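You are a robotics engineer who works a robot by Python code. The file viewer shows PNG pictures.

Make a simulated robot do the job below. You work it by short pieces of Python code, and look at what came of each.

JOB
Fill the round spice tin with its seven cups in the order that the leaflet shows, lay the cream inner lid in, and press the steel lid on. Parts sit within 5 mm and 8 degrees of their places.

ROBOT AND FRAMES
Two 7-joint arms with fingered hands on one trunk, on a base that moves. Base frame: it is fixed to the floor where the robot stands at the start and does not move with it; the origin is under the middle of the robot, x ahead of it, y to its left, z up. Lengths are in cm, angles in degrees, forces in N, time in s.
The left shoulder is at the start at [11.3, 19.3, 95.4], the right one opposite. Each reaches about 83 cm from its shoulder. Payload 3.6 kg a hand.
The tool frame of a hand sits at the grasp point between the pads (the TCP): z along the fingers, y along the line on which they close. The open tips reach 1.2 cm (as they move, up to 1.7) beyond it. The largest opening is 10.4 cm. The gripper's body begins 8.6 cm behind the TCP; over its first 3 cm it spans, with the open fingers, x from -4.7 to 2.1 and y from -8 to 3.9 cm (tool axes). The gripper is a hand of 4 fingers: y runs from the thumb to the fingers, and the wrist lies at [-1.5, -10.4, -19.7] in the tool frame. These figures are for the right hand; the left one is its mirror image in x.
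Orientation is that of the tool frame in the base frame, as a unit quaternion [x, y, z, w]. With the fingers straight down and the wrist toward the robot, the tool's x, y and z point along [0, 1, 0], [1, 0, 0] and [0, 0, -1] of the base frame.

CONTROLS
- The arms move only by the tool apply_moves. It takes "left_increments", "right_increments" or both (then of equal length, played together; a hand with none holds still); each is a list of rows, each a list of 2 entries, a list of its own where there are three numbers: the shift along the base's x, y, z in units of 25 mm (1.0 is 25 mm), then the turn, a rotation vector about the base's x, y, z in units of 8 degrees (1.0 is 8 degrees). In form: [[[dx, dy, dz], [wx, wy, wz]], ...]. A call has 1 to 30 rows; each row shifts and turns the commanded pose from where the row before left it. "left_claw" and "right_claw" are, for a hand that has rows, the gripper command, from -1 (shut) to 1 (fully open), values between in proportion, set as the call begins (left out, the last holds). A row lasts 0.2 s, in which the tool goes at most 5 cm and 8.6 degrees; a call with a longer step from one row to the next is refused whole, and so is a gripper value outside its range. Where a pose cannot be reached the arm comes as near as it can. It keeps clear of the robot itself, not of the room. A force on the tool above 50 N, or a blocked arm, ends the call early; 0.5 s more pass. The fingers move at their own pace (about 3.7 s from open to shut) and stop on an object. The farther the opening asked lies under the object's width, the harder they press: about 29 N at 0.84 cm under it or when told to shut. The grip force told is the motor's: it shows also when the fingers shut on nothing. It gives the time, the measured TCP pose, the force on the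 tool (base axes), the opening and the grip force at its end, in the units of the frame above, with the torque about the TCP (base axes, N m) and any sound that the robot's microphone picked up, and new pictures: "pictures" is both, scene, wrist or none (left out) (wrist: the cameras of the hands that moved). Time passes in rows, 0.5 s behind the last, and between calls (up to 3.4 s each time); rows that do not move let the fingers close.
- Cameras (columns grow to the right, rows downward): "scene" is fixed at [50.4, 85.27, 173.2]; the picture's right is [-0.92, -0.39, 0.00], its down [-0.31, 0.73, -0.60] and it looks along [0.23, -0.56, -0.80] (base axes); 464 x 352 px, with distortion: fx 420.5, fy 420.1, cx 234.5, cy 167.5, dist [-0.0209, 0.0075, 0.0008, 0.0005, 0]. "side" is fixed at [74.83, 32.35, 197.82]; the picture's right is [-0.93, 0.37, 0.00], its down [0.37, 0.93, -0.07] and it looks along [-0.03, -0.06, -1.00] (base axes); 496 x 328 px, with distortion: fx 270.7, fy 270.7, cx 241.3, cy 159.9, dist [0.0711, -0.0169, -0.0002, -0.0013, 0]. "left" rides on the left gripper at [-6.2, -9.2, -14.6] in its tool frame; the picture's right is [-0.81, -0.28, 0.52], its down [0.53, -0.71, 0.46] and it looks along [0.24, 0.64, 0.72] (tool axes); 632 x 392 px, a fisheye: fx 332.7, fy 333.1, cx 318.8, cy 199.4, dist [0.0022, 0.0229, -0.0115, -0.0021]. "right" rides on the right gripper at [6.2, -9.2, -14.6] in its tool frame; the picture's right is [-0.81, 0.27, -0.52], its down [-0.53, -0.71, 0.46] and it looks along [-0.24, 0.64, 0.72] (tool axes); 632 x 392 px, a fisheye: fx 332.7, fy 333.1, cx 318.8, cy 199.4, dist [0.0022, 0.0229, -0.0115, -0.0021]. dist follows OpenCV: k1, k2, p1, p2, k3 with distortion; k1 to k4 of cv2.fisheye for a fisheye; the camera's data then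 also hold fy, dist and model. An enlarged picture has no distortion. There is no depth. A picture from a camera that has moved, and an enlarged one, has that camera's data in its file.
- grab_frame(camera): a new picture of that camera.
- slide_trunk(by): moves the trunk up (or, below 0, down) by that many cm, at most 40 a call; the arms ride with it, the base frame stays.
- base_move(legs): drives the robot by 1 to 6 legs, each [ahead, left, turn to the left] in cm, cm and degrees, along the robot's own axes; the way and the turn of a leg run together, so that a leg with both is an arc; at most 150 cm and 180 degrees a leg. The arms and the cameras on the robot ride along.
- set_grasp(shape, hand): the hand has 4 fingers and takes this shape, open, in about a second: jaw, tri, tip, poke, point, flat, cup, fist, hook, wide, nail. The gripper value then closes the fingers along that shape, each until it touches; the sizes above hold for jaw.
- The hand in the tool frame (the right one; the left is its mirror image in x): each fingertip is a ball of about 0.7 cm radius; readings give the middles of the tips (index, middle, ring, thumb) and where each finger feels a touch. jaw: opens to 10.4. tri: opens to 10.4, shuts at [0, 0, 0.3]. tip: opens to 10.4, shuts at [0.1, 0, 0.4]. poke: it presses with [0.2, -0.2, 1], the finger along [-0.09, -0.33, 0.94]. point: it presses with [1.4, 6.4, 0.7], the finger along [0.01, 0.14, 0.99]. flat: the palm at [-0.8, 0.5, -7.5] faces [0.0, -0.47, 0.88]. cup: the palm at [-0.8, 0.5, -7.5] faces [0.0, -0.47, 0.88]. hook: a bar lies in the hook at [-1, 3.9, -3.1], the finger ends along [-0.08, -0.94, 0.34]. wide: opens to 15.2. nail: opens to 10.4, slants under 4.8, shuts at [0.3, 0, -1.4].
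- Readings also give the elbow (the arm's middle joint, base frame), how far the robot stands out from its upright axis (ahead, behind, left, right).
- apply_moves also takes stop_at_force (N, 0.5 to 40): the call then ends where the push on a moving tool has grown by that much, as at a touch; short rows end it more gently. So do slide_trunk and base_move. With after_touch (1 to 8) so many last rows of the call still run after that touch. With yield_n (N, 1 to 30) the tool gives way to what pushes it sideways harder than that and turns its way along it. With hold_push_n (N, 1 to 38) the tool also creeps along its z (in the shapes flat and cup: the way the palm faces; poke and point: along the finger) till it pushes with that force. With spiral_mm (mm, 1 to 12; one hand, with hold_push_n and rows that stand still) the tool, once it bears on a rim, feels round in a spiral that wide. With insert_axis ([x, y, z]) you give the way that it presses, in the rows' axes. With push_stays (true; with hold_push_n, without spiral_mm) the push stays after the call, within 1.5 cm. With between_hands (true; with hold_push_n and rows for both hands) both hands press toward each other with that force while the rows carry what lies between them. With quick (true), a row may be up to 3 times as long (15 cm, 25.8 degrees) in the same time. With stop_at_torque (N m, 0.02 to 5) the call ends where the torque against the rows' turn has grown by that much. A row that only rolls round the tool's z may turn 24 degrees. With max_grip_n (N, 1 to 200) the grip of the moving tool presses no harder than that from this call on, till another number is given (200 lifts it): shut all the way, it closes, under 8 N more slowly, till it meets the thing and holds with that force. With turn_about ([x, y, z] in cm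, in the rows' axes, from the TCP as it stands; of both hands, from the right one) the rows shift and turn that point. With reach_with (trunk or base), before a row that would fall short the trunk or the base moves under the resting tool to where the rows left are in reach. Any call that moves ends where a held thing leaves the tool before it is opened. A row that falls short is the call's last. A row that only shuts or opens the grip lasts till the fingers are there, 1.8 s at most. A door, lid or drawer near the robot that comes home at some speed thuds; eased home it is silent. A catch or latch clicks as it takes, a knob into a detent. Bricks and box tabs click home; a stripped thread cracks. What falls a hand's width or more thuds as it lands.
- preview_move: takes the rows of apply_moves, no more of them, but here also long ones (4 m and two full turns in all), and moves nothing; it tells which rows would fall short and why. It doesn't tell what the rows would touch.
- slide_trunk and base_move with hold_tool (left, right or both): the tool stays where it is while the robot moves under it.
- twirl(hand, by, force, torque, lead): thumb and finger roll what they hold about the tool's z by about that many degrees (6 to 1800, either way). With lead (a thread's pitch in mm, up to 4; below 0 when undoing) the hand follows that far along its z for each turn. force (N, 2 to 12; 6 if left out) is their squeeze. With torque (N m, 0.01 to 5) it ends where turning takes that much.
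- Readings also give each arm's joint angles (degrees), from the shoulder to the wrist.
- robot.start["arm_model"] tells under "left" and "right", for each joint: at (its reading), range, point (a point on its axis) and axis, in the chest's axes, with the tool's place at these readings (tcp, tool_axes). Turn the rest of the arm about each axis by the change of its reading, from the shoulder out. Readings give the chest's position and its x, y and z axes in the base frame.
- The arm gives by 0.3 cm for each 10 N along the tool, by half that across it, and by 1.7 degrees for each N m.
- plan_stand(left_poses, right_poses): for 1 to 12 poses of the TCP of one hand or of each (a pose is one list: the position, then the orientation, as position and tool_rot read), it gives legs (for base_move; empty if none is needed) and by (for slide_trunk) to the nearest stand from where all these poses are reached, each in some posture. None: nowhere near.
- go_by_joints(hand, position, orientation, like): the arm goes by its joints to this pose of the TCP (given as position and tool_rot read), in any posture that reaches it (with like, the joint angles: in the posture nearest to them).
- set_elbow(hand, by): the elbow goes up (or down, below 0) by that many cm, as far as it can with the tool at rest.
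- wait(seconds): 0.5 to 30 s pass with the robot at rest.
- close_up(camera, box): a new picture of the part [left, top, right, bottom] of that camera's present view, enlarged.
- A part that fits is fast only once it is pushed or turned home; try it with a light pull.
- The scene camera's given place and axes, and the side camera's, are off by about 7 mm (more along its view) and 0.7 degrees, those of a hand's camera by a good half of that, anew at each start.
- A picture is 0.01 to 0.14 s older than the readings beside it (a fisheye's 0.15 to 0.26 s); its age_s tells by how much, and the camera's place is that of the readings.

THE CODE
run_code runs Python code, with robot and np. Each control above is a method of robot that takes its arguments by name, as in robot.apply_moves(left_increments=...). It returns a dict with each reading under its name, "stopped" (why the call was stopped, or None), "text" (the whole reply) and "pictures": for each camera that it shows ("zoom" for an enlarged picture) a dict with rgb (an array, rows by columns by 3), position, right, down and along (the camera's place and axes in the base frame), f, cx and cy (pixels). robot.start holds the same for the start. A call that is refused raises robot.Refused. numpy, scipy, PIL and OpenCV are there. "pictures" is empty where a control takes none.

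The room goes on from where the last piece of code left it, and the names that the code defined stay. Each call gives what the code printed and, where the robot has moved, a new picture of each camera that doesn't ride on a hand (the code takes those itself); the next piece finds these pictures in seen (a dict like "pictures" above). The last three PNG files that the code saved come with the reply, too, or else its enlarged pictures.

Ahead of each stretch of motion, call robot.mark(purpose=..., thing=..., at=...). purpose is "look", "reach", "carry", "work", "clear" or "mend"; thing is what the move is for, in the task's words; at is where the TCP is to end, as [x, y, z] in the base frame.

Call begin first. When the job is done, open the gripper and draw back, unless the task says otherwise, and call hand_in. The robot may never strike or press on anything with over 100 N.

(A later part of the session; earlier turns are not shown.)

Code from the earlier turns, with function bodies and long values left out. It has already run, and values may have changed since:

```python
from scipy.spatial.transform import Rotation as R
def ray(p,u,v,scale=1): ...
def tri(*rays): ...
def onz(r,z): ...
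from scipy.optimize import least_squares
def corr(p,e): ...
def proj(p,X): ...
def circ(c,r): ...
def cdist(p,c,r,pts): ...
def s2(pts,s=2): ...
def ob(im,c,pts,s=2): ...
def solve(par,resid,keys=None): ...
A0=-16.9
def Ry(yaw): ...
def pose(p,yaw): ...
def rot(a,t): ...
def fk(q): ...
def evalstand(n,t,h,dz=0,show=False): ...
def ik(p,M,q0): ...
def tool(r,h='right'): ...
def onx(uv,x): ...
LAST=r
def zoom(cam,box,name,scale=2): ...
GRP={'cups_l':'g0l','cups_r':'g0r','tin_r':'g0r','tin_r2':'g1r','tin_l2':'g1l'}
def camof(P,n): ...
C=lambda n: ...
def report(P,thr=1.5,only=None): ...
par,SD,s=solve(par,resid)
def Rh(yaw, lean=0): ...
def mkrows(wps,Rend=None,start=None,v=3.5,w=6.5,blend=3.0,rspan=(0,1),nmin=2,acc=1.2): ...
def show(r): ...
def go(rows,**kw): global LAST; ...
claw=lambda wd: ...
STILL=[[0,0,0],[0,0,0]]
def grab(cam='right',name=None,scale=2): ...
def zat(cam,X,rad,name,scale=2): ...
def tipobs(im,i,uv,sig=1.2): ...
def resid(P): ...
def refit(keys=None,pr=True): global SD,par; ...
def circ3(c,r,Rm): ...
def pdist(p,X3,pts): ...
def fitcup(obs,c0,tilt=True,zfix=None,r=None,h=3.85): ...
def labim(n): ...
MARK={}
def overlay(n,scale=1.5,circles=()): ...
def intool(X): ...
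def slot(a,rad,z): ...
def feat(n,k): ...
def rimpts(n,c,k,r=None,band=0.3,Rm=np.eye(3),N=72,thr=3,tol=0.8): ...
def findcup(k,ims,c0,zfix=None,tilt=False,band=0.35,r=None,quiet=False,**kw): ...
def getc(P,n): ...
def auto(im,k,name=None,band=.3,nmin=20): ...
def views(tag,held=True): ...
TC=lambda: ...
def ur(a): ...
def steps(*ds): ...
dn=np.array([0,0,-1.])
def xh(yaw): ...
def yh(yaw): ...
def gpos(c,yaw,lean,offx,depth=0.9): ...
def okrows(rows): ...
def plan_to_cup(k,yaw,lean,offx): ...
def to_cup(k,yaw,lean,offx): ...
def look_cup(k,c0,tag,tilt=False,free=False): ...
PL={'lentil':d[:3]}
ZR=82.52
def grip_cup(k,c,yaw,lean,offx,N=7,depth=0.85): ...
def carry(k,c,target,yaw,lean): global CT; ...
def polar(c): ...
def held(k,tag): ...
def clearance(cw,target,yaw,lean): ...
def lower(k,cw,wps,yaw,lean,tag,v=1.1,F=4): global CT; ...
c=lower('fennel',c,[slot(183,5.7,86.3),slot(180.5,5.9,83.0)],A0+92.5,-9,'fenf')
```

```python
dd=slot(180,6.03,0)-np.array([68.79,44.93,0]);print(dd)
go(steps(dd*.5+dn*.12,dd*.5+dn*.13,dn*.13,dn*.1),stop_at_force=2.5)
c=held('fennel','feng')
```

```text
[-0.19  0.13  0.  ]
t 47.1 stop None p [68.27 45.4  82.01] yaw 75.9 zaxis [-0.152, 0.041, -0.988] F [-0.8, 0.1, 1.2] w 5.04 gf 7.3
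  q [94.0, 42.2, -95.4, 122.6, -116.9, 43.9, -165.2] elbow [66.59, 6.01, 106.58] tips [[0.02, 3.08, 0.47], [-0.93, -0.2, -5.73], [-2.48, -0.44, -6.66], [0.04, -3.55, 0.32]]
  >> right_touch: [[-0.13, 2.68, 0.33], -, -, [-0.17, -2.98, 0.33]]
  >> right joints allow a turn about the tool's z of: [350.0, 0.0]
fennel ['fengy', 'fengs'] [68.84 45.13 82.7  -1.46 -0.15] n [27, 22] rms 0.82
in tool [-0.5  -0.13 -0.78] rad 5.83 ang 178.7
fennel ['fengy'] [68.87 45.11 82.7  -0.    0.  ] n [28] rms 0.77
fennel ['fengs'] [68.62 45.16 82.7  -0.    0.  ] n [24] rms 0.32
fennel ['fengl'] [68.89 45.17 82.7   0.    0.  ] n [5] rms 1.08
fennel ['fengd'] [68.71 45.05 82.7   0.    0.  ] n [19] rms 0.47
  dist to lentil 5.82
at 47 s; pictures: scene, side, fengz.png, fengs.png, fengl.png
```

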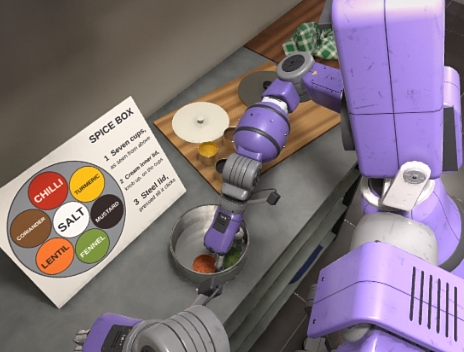

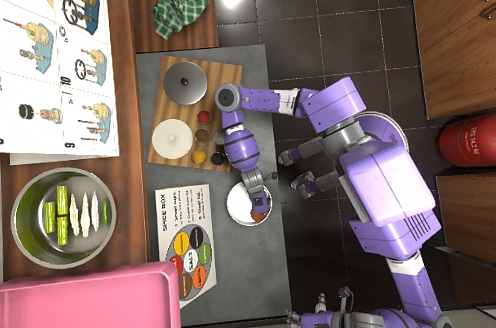

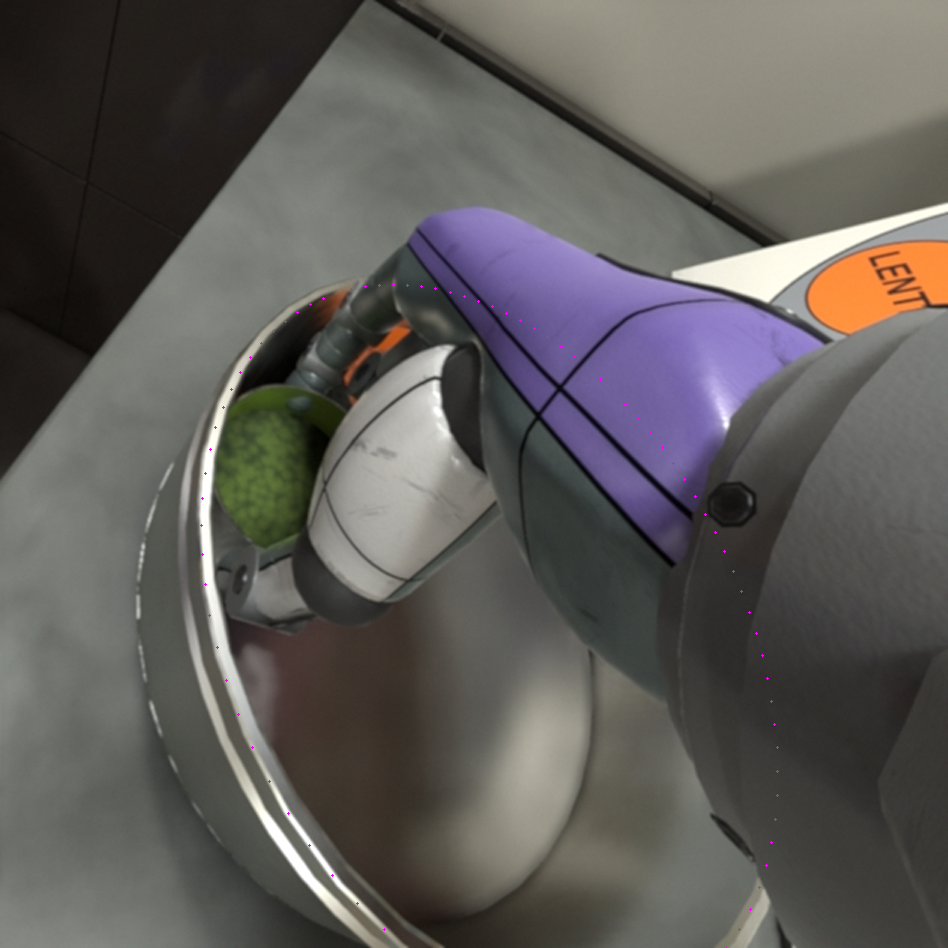

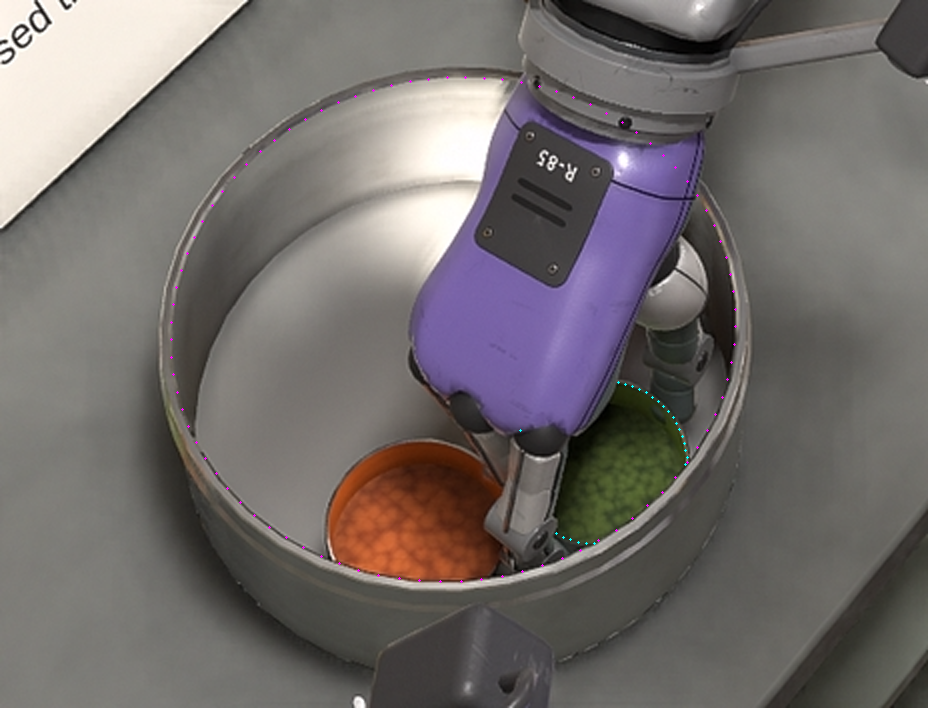

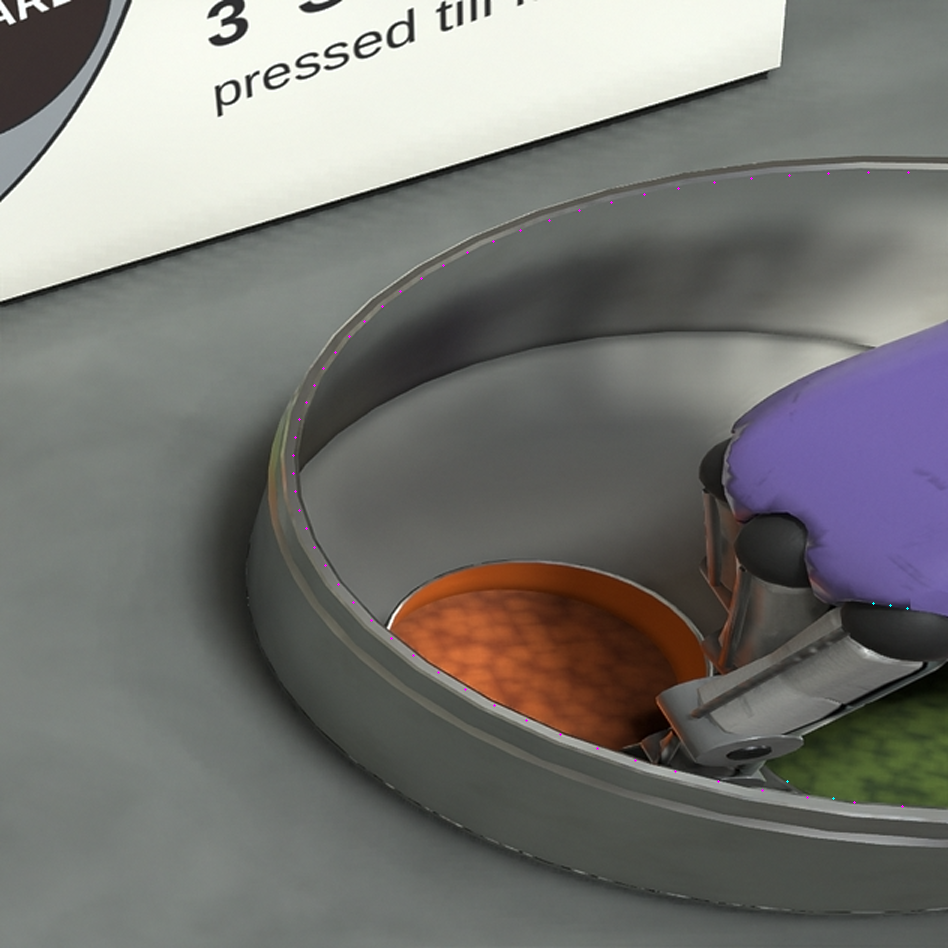

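```python
def release(k,wd=6.25):
    p,Rt=tool(LAST);robot.mark(purpose='clear',thing=k+' cup',at=[*map(float,p[:2]),88.]);go([STILL],right_claw=claw(wd))
def survey(tag):
    zoom('scene',[160,195,262,290],tag+'s');zoom('side',[215,174,285,230],tag+'d')
    for k in PL:
        d=findcup(k,[tag+'s',tag+'d'],PL[k],band=.3)
        if d is not None: PL[k]=d[:3];print('   ',polar(d))
    ks=list(PL)
    print({a[:3]+'-'+b[:3]:round(float(np.linalg.norm(PL[a][:2]-PL[b][:2])),2) for i,a in enumerate(ks) for b in ks[i+1:] if np.linalg.norm(PL[a][:2]-PL[b][:2])<7.5})
    overlay(tag+'s',2,TC());overlay(tag+'d',2,TC())
release('fennel');PL['fennel']=np.array([68.67,45.08,ZR])
c=to_cup('salt',16,0,0)
survey('t2');overlay('salaz',1)
```

```text
t 48.6 stop None p [68.41 45.3  81.73] yaw 75.9 zaxis [-0.154, 0.039, -0.987] F [-0.3, -0.1, -0.2] w 6.38 gf 0.1
  q [93.9, 42.2, -95.5, 122.5, -117.0, 43.8, -165.2] elbow [66.74, 6.0, 106.67] tips [[0.03, 3.82, 0.47], [-0.88, -0.41, -4.76], [-2.52, -0.51, -5.7], [-0.1, -4.01, 0.29]]
  >> left_mean force: [-0.01, -0.04, 0.02]
  >> right_mean force: [-0.22, 0.08, 0.39]
  >> right joints allow a turn about the tool's z of: [350.0, 0.0]
t 52.2 stop None p [75.32 13.32 85.91] yaw 16.2 zaxis [-0.002, -0.003, -1.0] F [-0.5, 0.4, -0.3] w 6.35 gf 0.1
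  q [89.0, 94.3, -87.7, 133.0, -135.8, 40.0, -132.4] elbow [45.35, -8.17, 116.8] tips [[0.03, 3.82, 0.47], [-0.82, -0.27, -4.76], [-2.5, -0.74, -5.52], [0.08, -3.86, 0.35]]
  >> right joints allow a turn about the tool's z of: [330.0, -10.0]
salt ['salas'] [75.56 13.3  83.22 -0.    0.  ] n [41] rms 1.08
salt ['salaz'] [75.64 13.42 83.23 -0.   -0.  ] n [47] rms 2.00
in tool [0.01 0.34 2.68]
lentil ['t2s', 't2d'] [73.03 49.16 82.51  0.   -0.  ] n [50, 72] rms 0.42
    rad 6.00 ang 119.8
fennel ['t2s', 't2d'] [68.73 45.08 82.53 -0.    0.  ] n [54, 72] rms 0.52
    rad 5.91 ang 179.5
{'len-fen': 5.93}
at 52 s; pictures: scene, side, t2s.png, t2d.png, salaz.png
```

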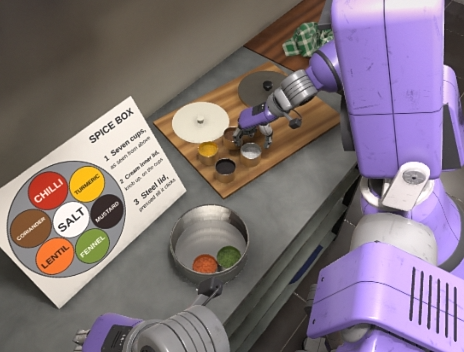

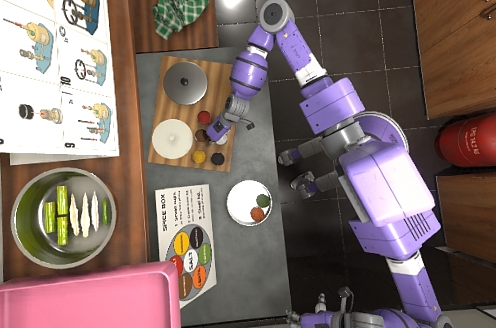

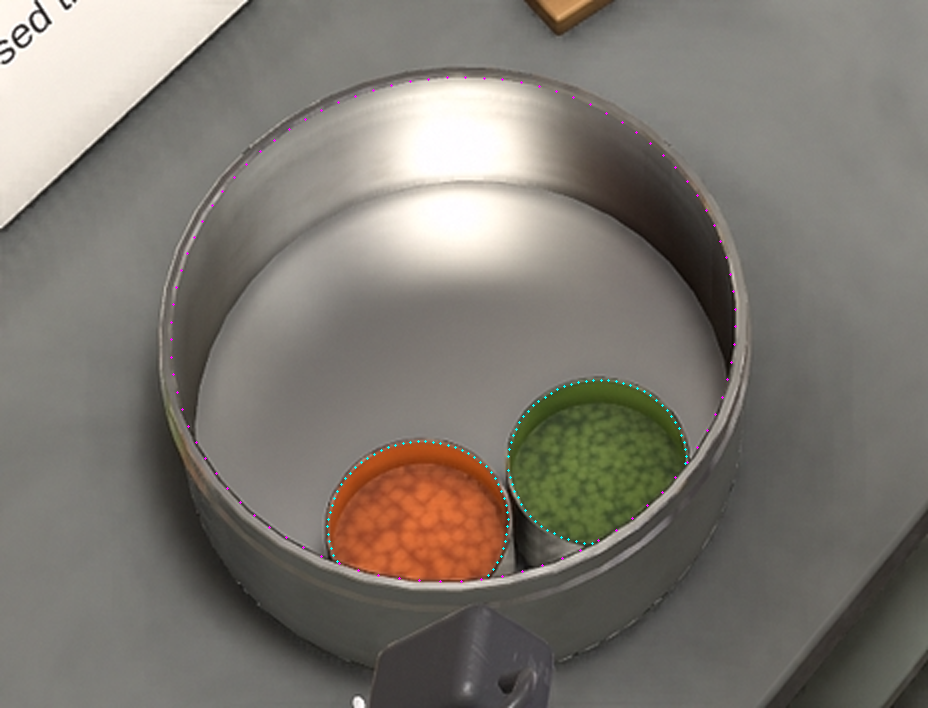

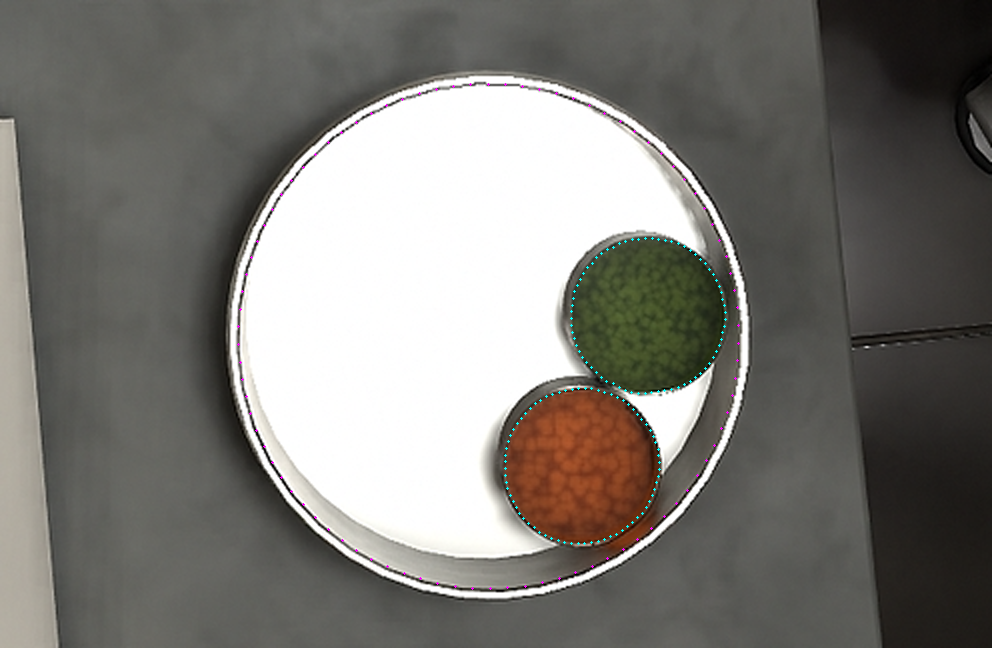

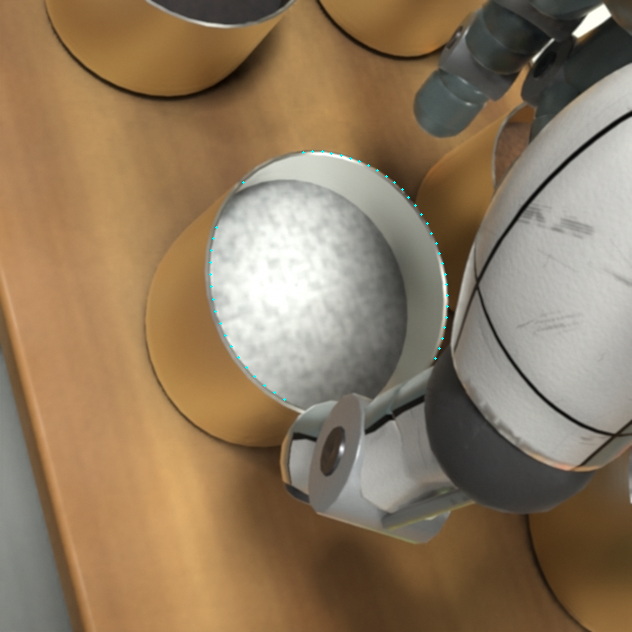

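```python
feat0=feat;SALTMODE='board'
def feat(n,k):
    if k=='salt' and SALTMODE=='board':
        L=labim(n);return -np.hypot(L[...,1],L[...,2])+0.2*L[...,0]
    return feat0(n,k)
findcup0=findcup
def findcup(k,ims,c0,**kw):
    if k=='salt' and 'r' not in kw: kw['r']=2.89 if SALTMODE=='board' else 2.83
    return findcup0(k,ims,c0,**kw)
a=findcup('salt',['salas'],c,zfix=83.22);c=findcup('salt',['salaz'],c,zfix=83.22)
c=grip_cup('salt',(a+c)/2,16,0,0.0)
```

```text
salt ['salas'] [75.41 13.33 83.22 -0.   -0.  ] n [72] rms 0.32
salt ['salaz'] [75.57 13.38 83.22  0.    0.  ] n [56] rms 0.97
t 53.9 stop None p [75.43 13.41 82.85] yaw 15.7 zaxis [-0.002, -0.003, -1.0] F [0.4, -0.1, -0.7] w 7.05 gf 0.0
  q [85.7, 91.2, -90.4, 130.2, -144.5, 37.5, -125.9] elbow [46.92, -8.28, 115.63] tips [[-0.02, 4.21, 0.38], [-0.82, -0.27, -4.76], [-2.5, -0.74, -5.52], [0.01, -4.28, 0.3]]
  >> right joints allow a turn about the tool's z of: [330.0, -10.0]
salt ['salbs'] [75.41 13.34 83.22 -0.   -0.  ] n [63] rms 0.29
salt ['salbz'] [75.47 13.39 83.22  0.    0.  ] n [43] rms 0.23
in tool [-0.03  0.03 -0.37]
t 55.6 stop None p [75.42 13.41 82.87] yaw 15.7 zaxis [-0.002, -0.003, -1.0] F [0.2, 0.4, 0.6] w 5.07 gf 6.9
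  q [85.8, 91.2, -90.4, 130.2, -144.5, 37.6, -125.9] elbow [46.92, -8.28, 115.63] tips [[-0.08, 3.19, 0.4], [-0.82, -0.34, -5.2], [-2.48, -0.72, -5.99], [-0.01, -3.4, 0.26]]
  >> left_mean force: [0.02, 0.29, -0.03]
  >> right_mean force: [0.0, -0.06, -0.26]
  >> right_touch: [[-0.02, 2.69, 0.41], -, -, [0.02, -2.94, 0.34]]
  >> right joints allow a turn about the tool's z of: [330.0, -10.0]
salt ['salcz', 'salcs'] [75.42 13.37 83.41  0.26 -0.06] n [37, 55] rms 1.62
in tool [-0.03 -0.02 -0.54]
at 56 s; pictures: scene, side, salbs.png, salcz.png, salcs.png
```

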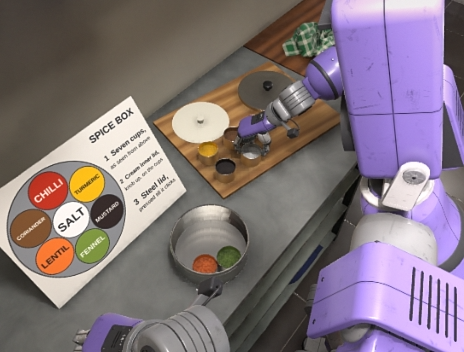

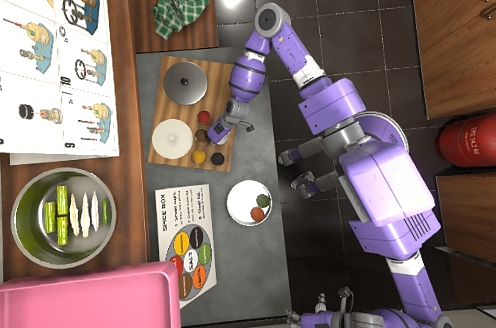

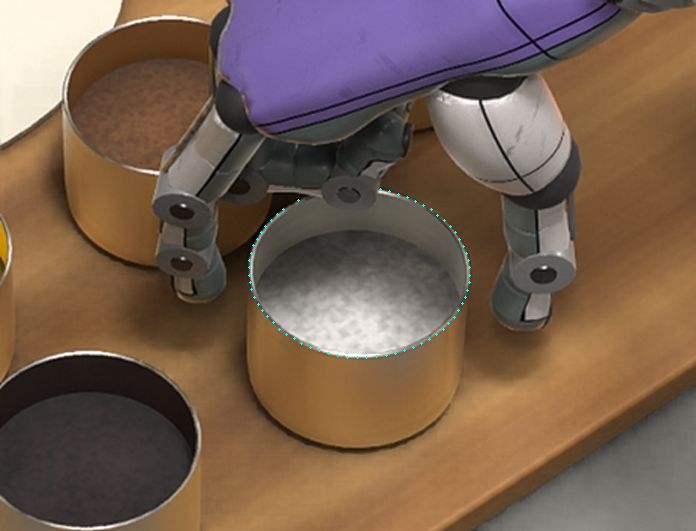

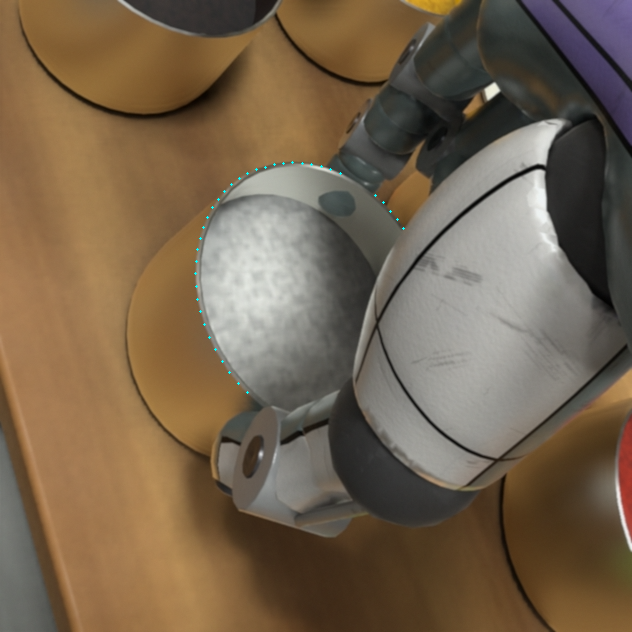

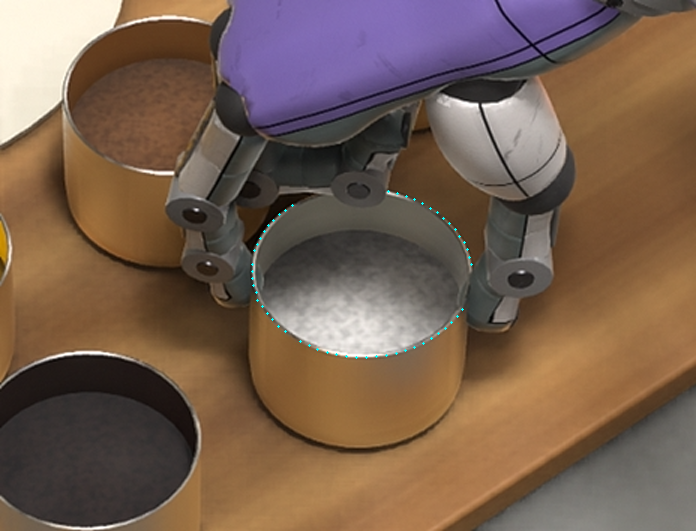

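```python
SALTMODE='tin'
c=np.array([75.40,13.36,83.3])
c=carry('salt',c,slot(-30,0.9,83.3),A0+56,0)
```

```text
t 59.8 stop None p [75.12 42.53 82.83] yaw 39.1 zaxis [0.005, 0.002, -1.0] F [0.3, -0.1, 0.2] w 5.04 gf 6.9
  q [92.1, 41.8, -92.9, 127.9, -149.9, 65.5, -118.6] elbow [66.47, 6.15, 105.37] tips [[0.1, 3.22, 0.43], [-0.93, -0.31, -5.86], [-2.49, -0.41, -6.49], [-0.04, -3.44, 0.32]]
  >> right_touch: [[0.09, 2.75, 0.38], -, -, [-0.1, -2.89, 0.34]]
  >> right joints allow a turn about the tool's z of: [320.0, -40.0]
salt ['saley', 'sales'] [75.2  42.46 83.25 -0.21  0.35] n [29, 32] rms 0.83
in tool [-0.11  0.02 -0.42] rad 1.19 ang 331.3
salt ['saley'] [75.21 42.46 83.25 -0.    0.  ] n [30] rms 0.38
salt ['sales'] [75.06 42.51 83.25  0.    0.  ] n [36] rms 0.50
salt ['salel'] [75.02 42.43 83.25 -0.   -0.  ] n [35] rms 1.28
salt ['saled'] [75.06 42.54 83.25  0.   -0.  ] n [9] rms 0.40
  dist to lentil 7.04
  dist to fennel 6.98
at 60 s; pictures: scene, side, salez.png, sales.png, salel.png
```

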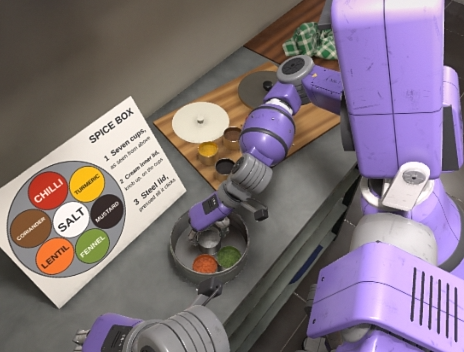

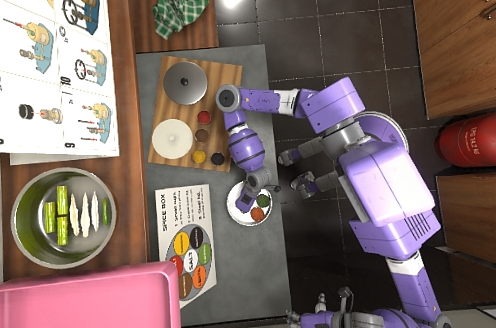

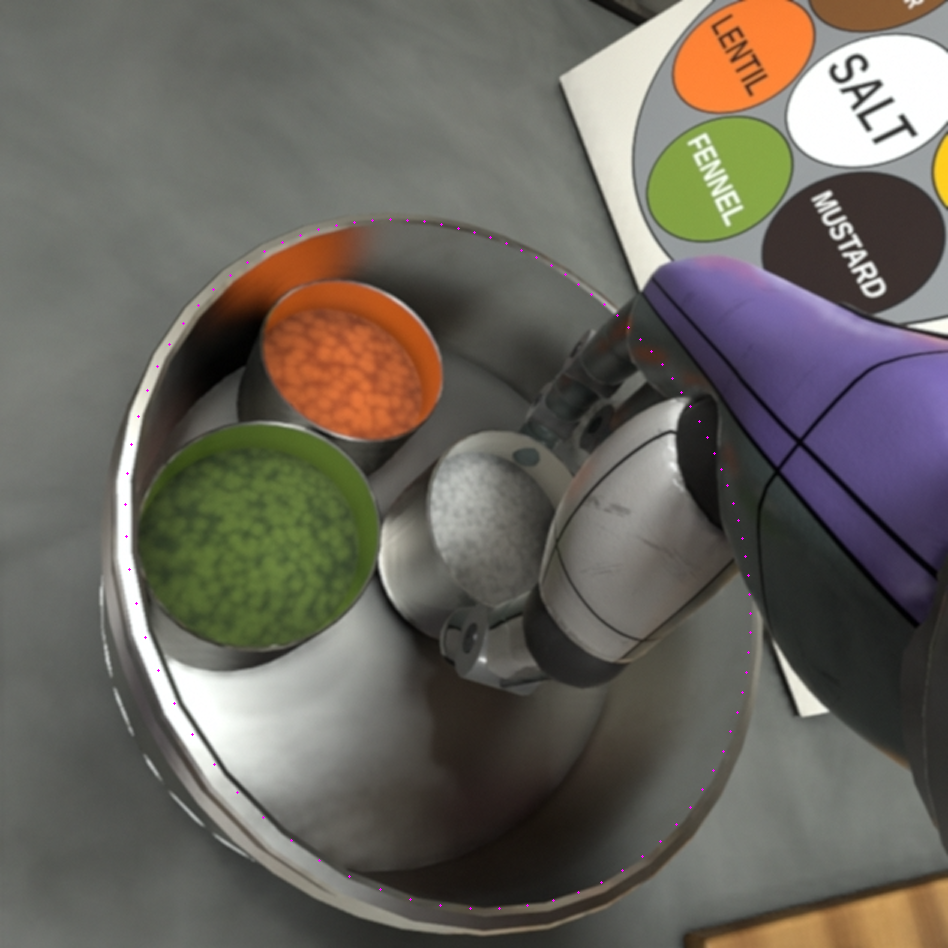

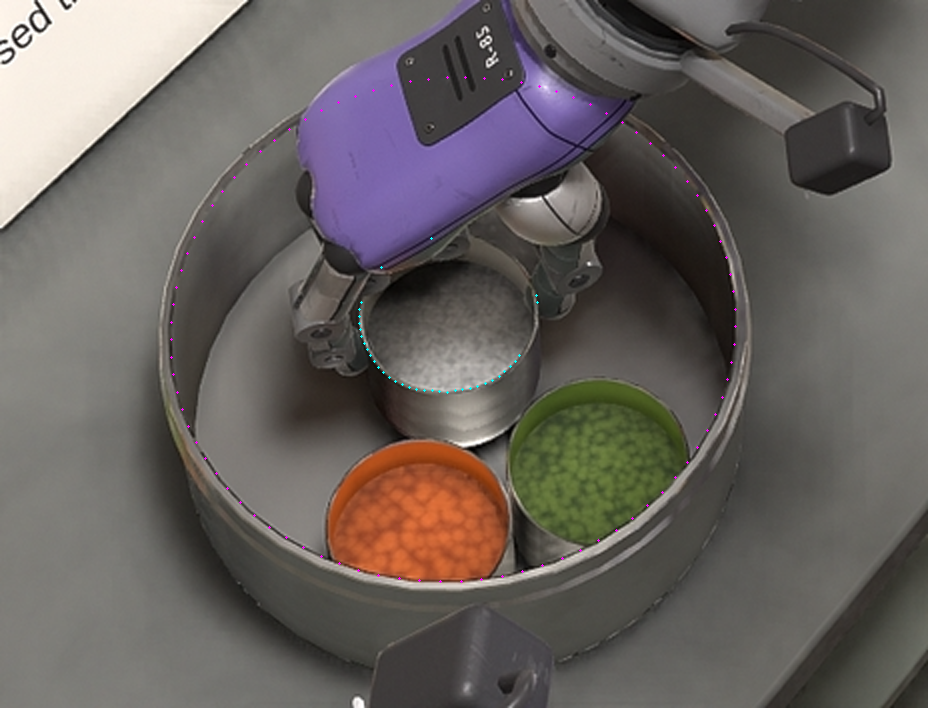

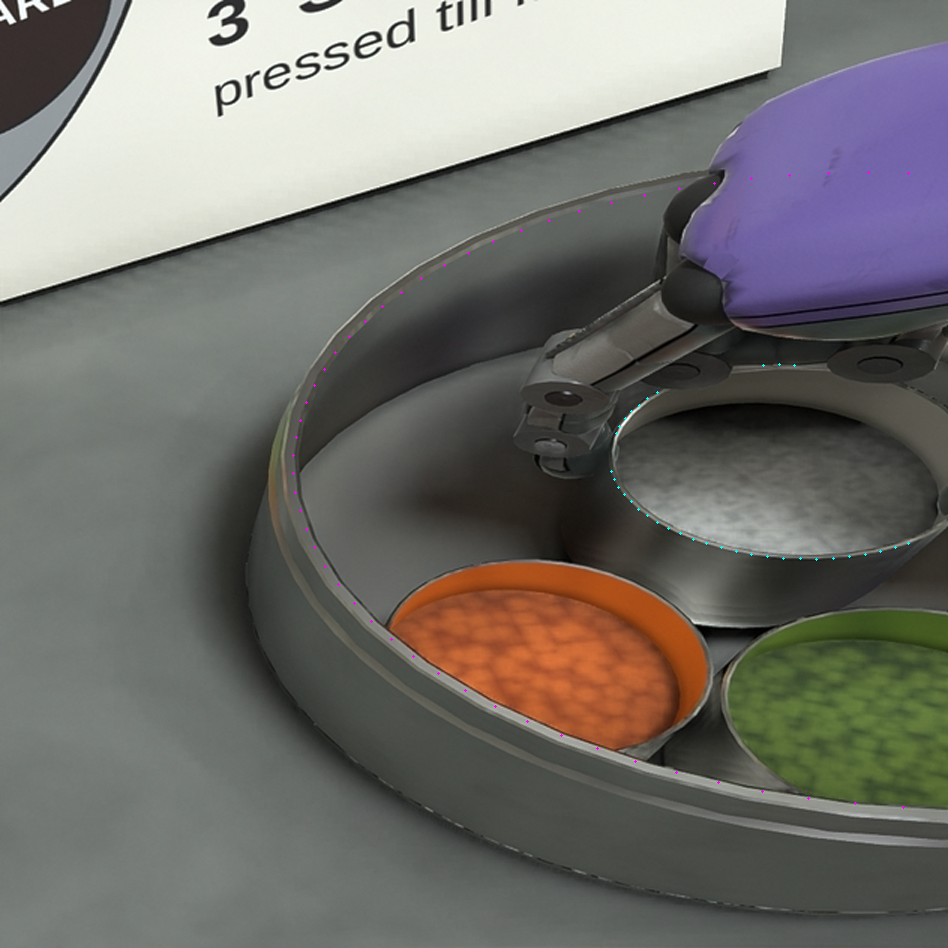

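```python
def joint(k,tag,c0):
    GRP[tag+'z']=GRP[tag+'y']=tag;GRP[tag+'l']=tag+'L';par['j_'+tag]=np.zeros(6);par['j_'+tag+'L']=np.zeros(6)
    x=np.r_[np.zeros(12),c0[:5]];rr=lambda n:2.83 if n=='salt' else par['rin'][0]
    for band in(.35,.12):
        O=[];Rm=R.from_rotvec(np.radians([x[15],x[16],0])).as_matrix()
        for n,q in PL.items():
            for im in 'zl':
                pts=rimpts(tag+im,q,n,rr(n),band)
                if len(pts)>=20: O.append((tag+im,n,pts))
        for im in 'ysld':
            pts=rimpts(tag+im,x[12:15],k,rr(k),band,Rm=Rm)
            if len(pts)>=16: O.append((tag+im,k,pts))
        def f(y):
            par['j_'+tag]=y[:6];par['j_'+tag+'L']=y[6:12];Rm=R.from_rotvec(np.radians([y[15],y[16],0])).as_matrix();cams={im:C(im) for im in {o[0] for o in O}}
            out=[pdist(cams[im],circ3(y[12:15],rr(k),Rm) if n==k else circ(PL[n],rr(n)),pts)*(0.2 if n=='salt' else 0.45) for im,n,pts in O]
            sg=np.array([.15]*3+[.2]*3);return np.concatenate(out+[y[:6]/sg,y[6:12]/sg,y[15:]/3])
        s=least_squares(f,x,loss='soft_l1',f_scale=.4);x=s.x;f(x)
    for im,n,pts in O: MARK.setdefault(im,{})[n]=pts
    print('joint',x[12:],polar(x[12:]),'jit',x[:6],[(im[-1],n[:3],len(p)) for im,n,p in O],'rms %.2f'%np.sqrt(np.mean(s.fun**2)))
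    return x[12:]
def bottom(c): return c[:3]-R.from_rotvec(np.radians([c[3],c[4],0])).apply([0,0,4.2])
def held(k,tag):
    views(tag);p,Rt=tool(LAST);zat('right',p,6,tag+'y',1)
    c=findcup(k,[tag+'y',tag+'s'],p+Rt.apply(CT),tilt=True)
    c=joint(k,tag,c);b=bottom(c);print('bottom',b,polar(b))
    for n,q in PL.items():
        if np.linalg.norm(c[:2]-q[:2])<8: print('  dist to',n,'top %.2f bottom %.2f'%(np.linalg.norm(c[:2]-q[:2]),np.linalg.norm(b[:2]-q[:2])))
    overlay(tag+'z',1.5,TC());overlay(tag+'s',2,TC());overlay(tag+'l',1.5,TC());return c
c=joint('salt','sale',c)
tg=slot(150,0.17,82.62);dd=tg-c[:3];print(dd)
go(steps(dd*.3,dd*.35,dd*.25,dd*.1+dn*.06,dn*.1),stop_at_force=2.5)
c=held('salt','salf')
```

```text
joint [75.01 42.56 83.4  -1.09  0.24] rad 0.98 ang 327.6 jit [-0.12 -0.07 -0.05  0.09  0.03  0.2 ] [('z', 'len', 72), ('l', 'len', 46), ('z', 'fen', 71), ('l', 'fen', 31), ('y', 'sal', 30), ('s', 'sal', 39), ('l', 'sal', 35)] rms 0.26
[-0.76  0.87 -0.78]
t 61.1 stop None p [74.5  43.52 81.95] yaw 39.1 zaxis [0.006, 0.004, -1.0] F [0.9, 1.4, 2.2] w 5.06 gf 7.0
  q [90.6, 39.9, -93.4, 127.6, -152.2, 66.7, -117.2] elbow [66.42, 6.84, 104.86] tips [[-0.02, 3.27, 0.35], [-0.93, -0.31, -5.86], [-2.49, -0.41, -6.49], [0.05, -3.36, 0.32]]
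  >> right_touch: [[0.04, 2.72, 0.38], -, -, [0.02, -2.89, 0.24]]
  >> right joints allow a turn about the tool's z of: [320.0, -40.0]
salt ['salfy', 'salfs'] [74.32 43.38 82.65 -3.07 -1.53] n [25, 40] rms 0.82
joint [74.26 43.39 82.61 -2.35 -1.09] rad 0.14 ang 159.1 jit [-0.04  0.04 -0.01  0.06  0.01  0.05] [('z', 'len', 72), ('l', 'len', 47), ('z', 'fen', 63), ('l', 'fen', 31), ('y', 'sal', 27), ('s', 'sal', 40), ('l', 'sal', 33)] rms 0.25
bottom [74.34 43.22 78.41] rad 0.09 ang 266.2
  dist to lentil top 5.89 bottom 6.08
  dist to fennel top 5.78 bottom 5.91
at 61 s; pictures: scene, side, salfz.png, salfs.png, salfl.png
```

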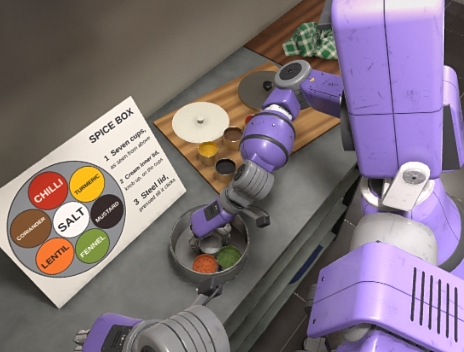

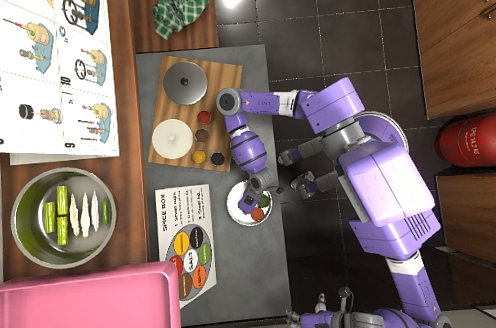

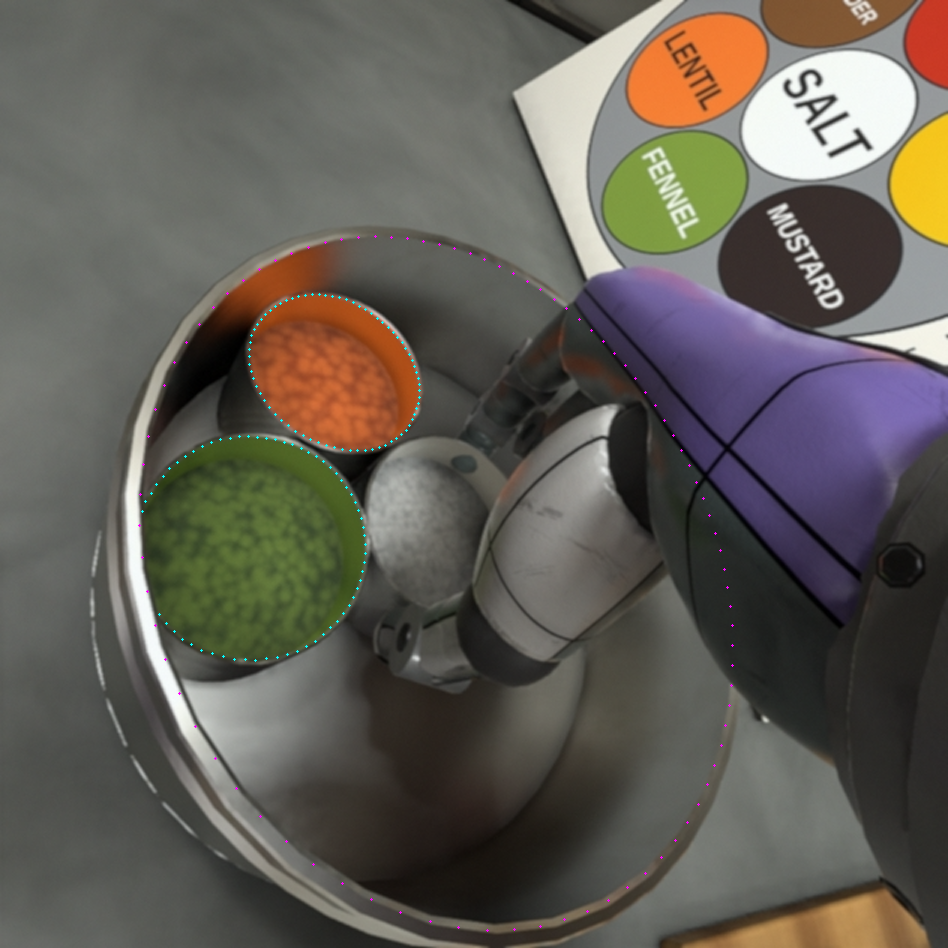

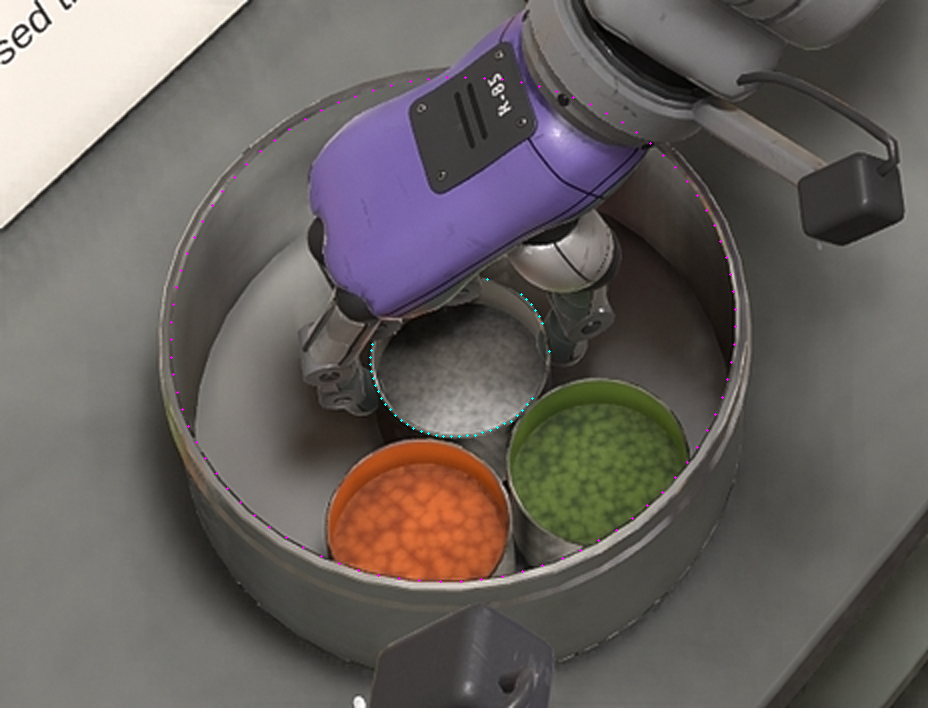

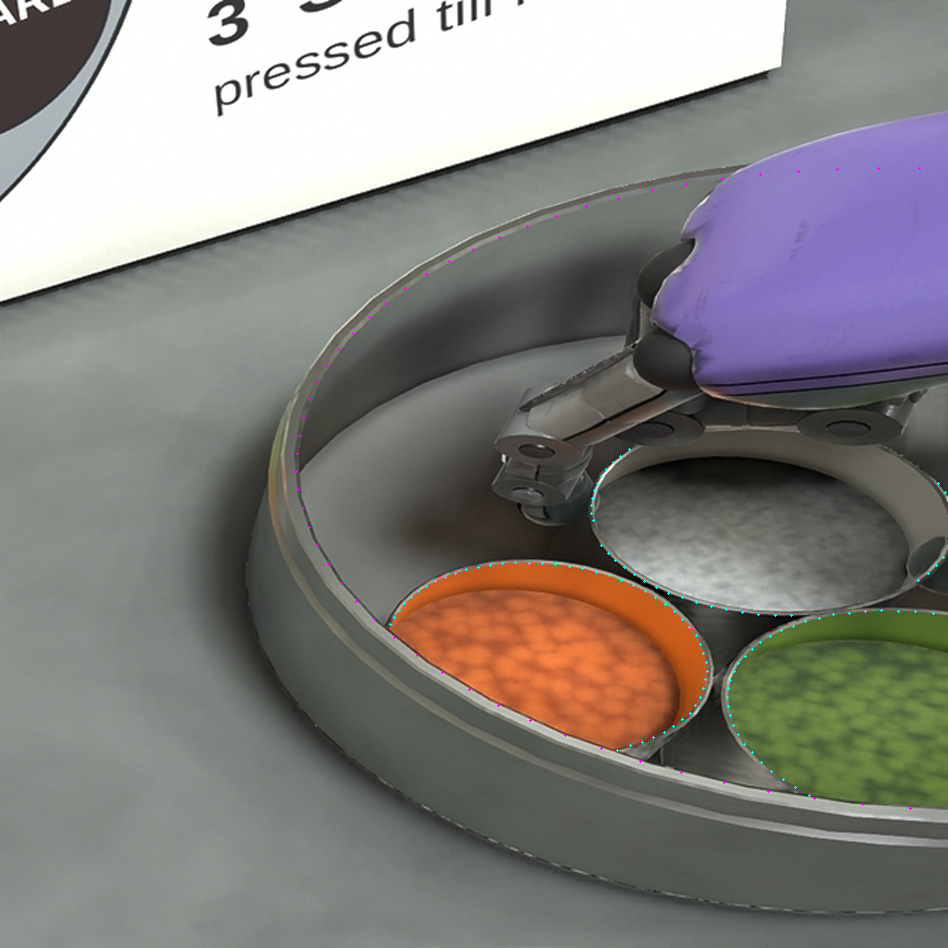

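```python
release('salt');PL['salt']=np.array([c[0],c[1],ZR])
c=to_cup('mustard',8,12,-0.45)
survey('t3');overlay('musaz',1)
```

```text
t 62.6 stop None p [74.32 43.45 81.92] yaw 39.1 zaxis [0.006, 0.004, -1.0] F [-0.6, 0.6, 0.5] w 6.15 gf 0.1
  q [90.5, 39.9, -93.5, 127.5, -152.4, 66.6, -117.1] elbow [66.46, 6.58, 104.55] tips [[0.07, 3.87, 0.37], [-0.91, -0.32, -4.86], [-2.49, -0.71, -5.61], [0.06, -3.93, 0.31]]
  >> left_mean force: [0.09, 0.14, -0.13]
  >> right_mean force: [0.03, -0.16, 0.57]
  >> right joints allow a turn about the tool's z of: [320.0, -40.0]
t 65.5 stop None p [80.03 20.84 85.76] yaw 8.0 zaxis [0.024, -0.203, -0.979] F [-0.1, 0.6, 0.1] w 6.18 gf 0.2
  q [94.3, 68.2, -89.1, 133.2, -150.0, 75.6, -112.6] elbow [57.54, -3.88, 111.29] tips [[0.07, 3.87, 0.37], [-0.85, -0.39, -4.74], [-2.55, -0.69, -5.54], [0.06, -3.93, 0.31]]
  >> right joints allow a turn about the tool's z of: [300.0, -40.0]
mustard ['musas'] [79.82 21.23 83.22 -0.   -0.  ] n [72] rms 0.58
mustard ['musaz'] [79.78 21.12 83.25 -0.   -0.  ] n [59] rms 1.35
in tool [ 0.81 -0.19  2.39]
lentil ['t3s', 't3d'] [73.03 49.16 82.5   0.   -0.  ] n [50, 70] rms 0.43
    rad 6.00 ang 119.8
fennel ['t3s', 't3d'] [68.71 45.08 82.52 -0.    0.  ] n [55, 71] rms 0.50
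    rad 5.93 ang 179.5
salt ['t3s', 't3d'] [74.24 43.44 82.46  0.    0.  ] n [67, 39] rms 0.40
    rad 0.19 ang 151.3
{'len-fen': 5.94, 'len-sal': 5.84, 'fen-sal': 5.77}
at 65 s; pictures: scene, side, t3s.png, t3d.png, musaz.png
```

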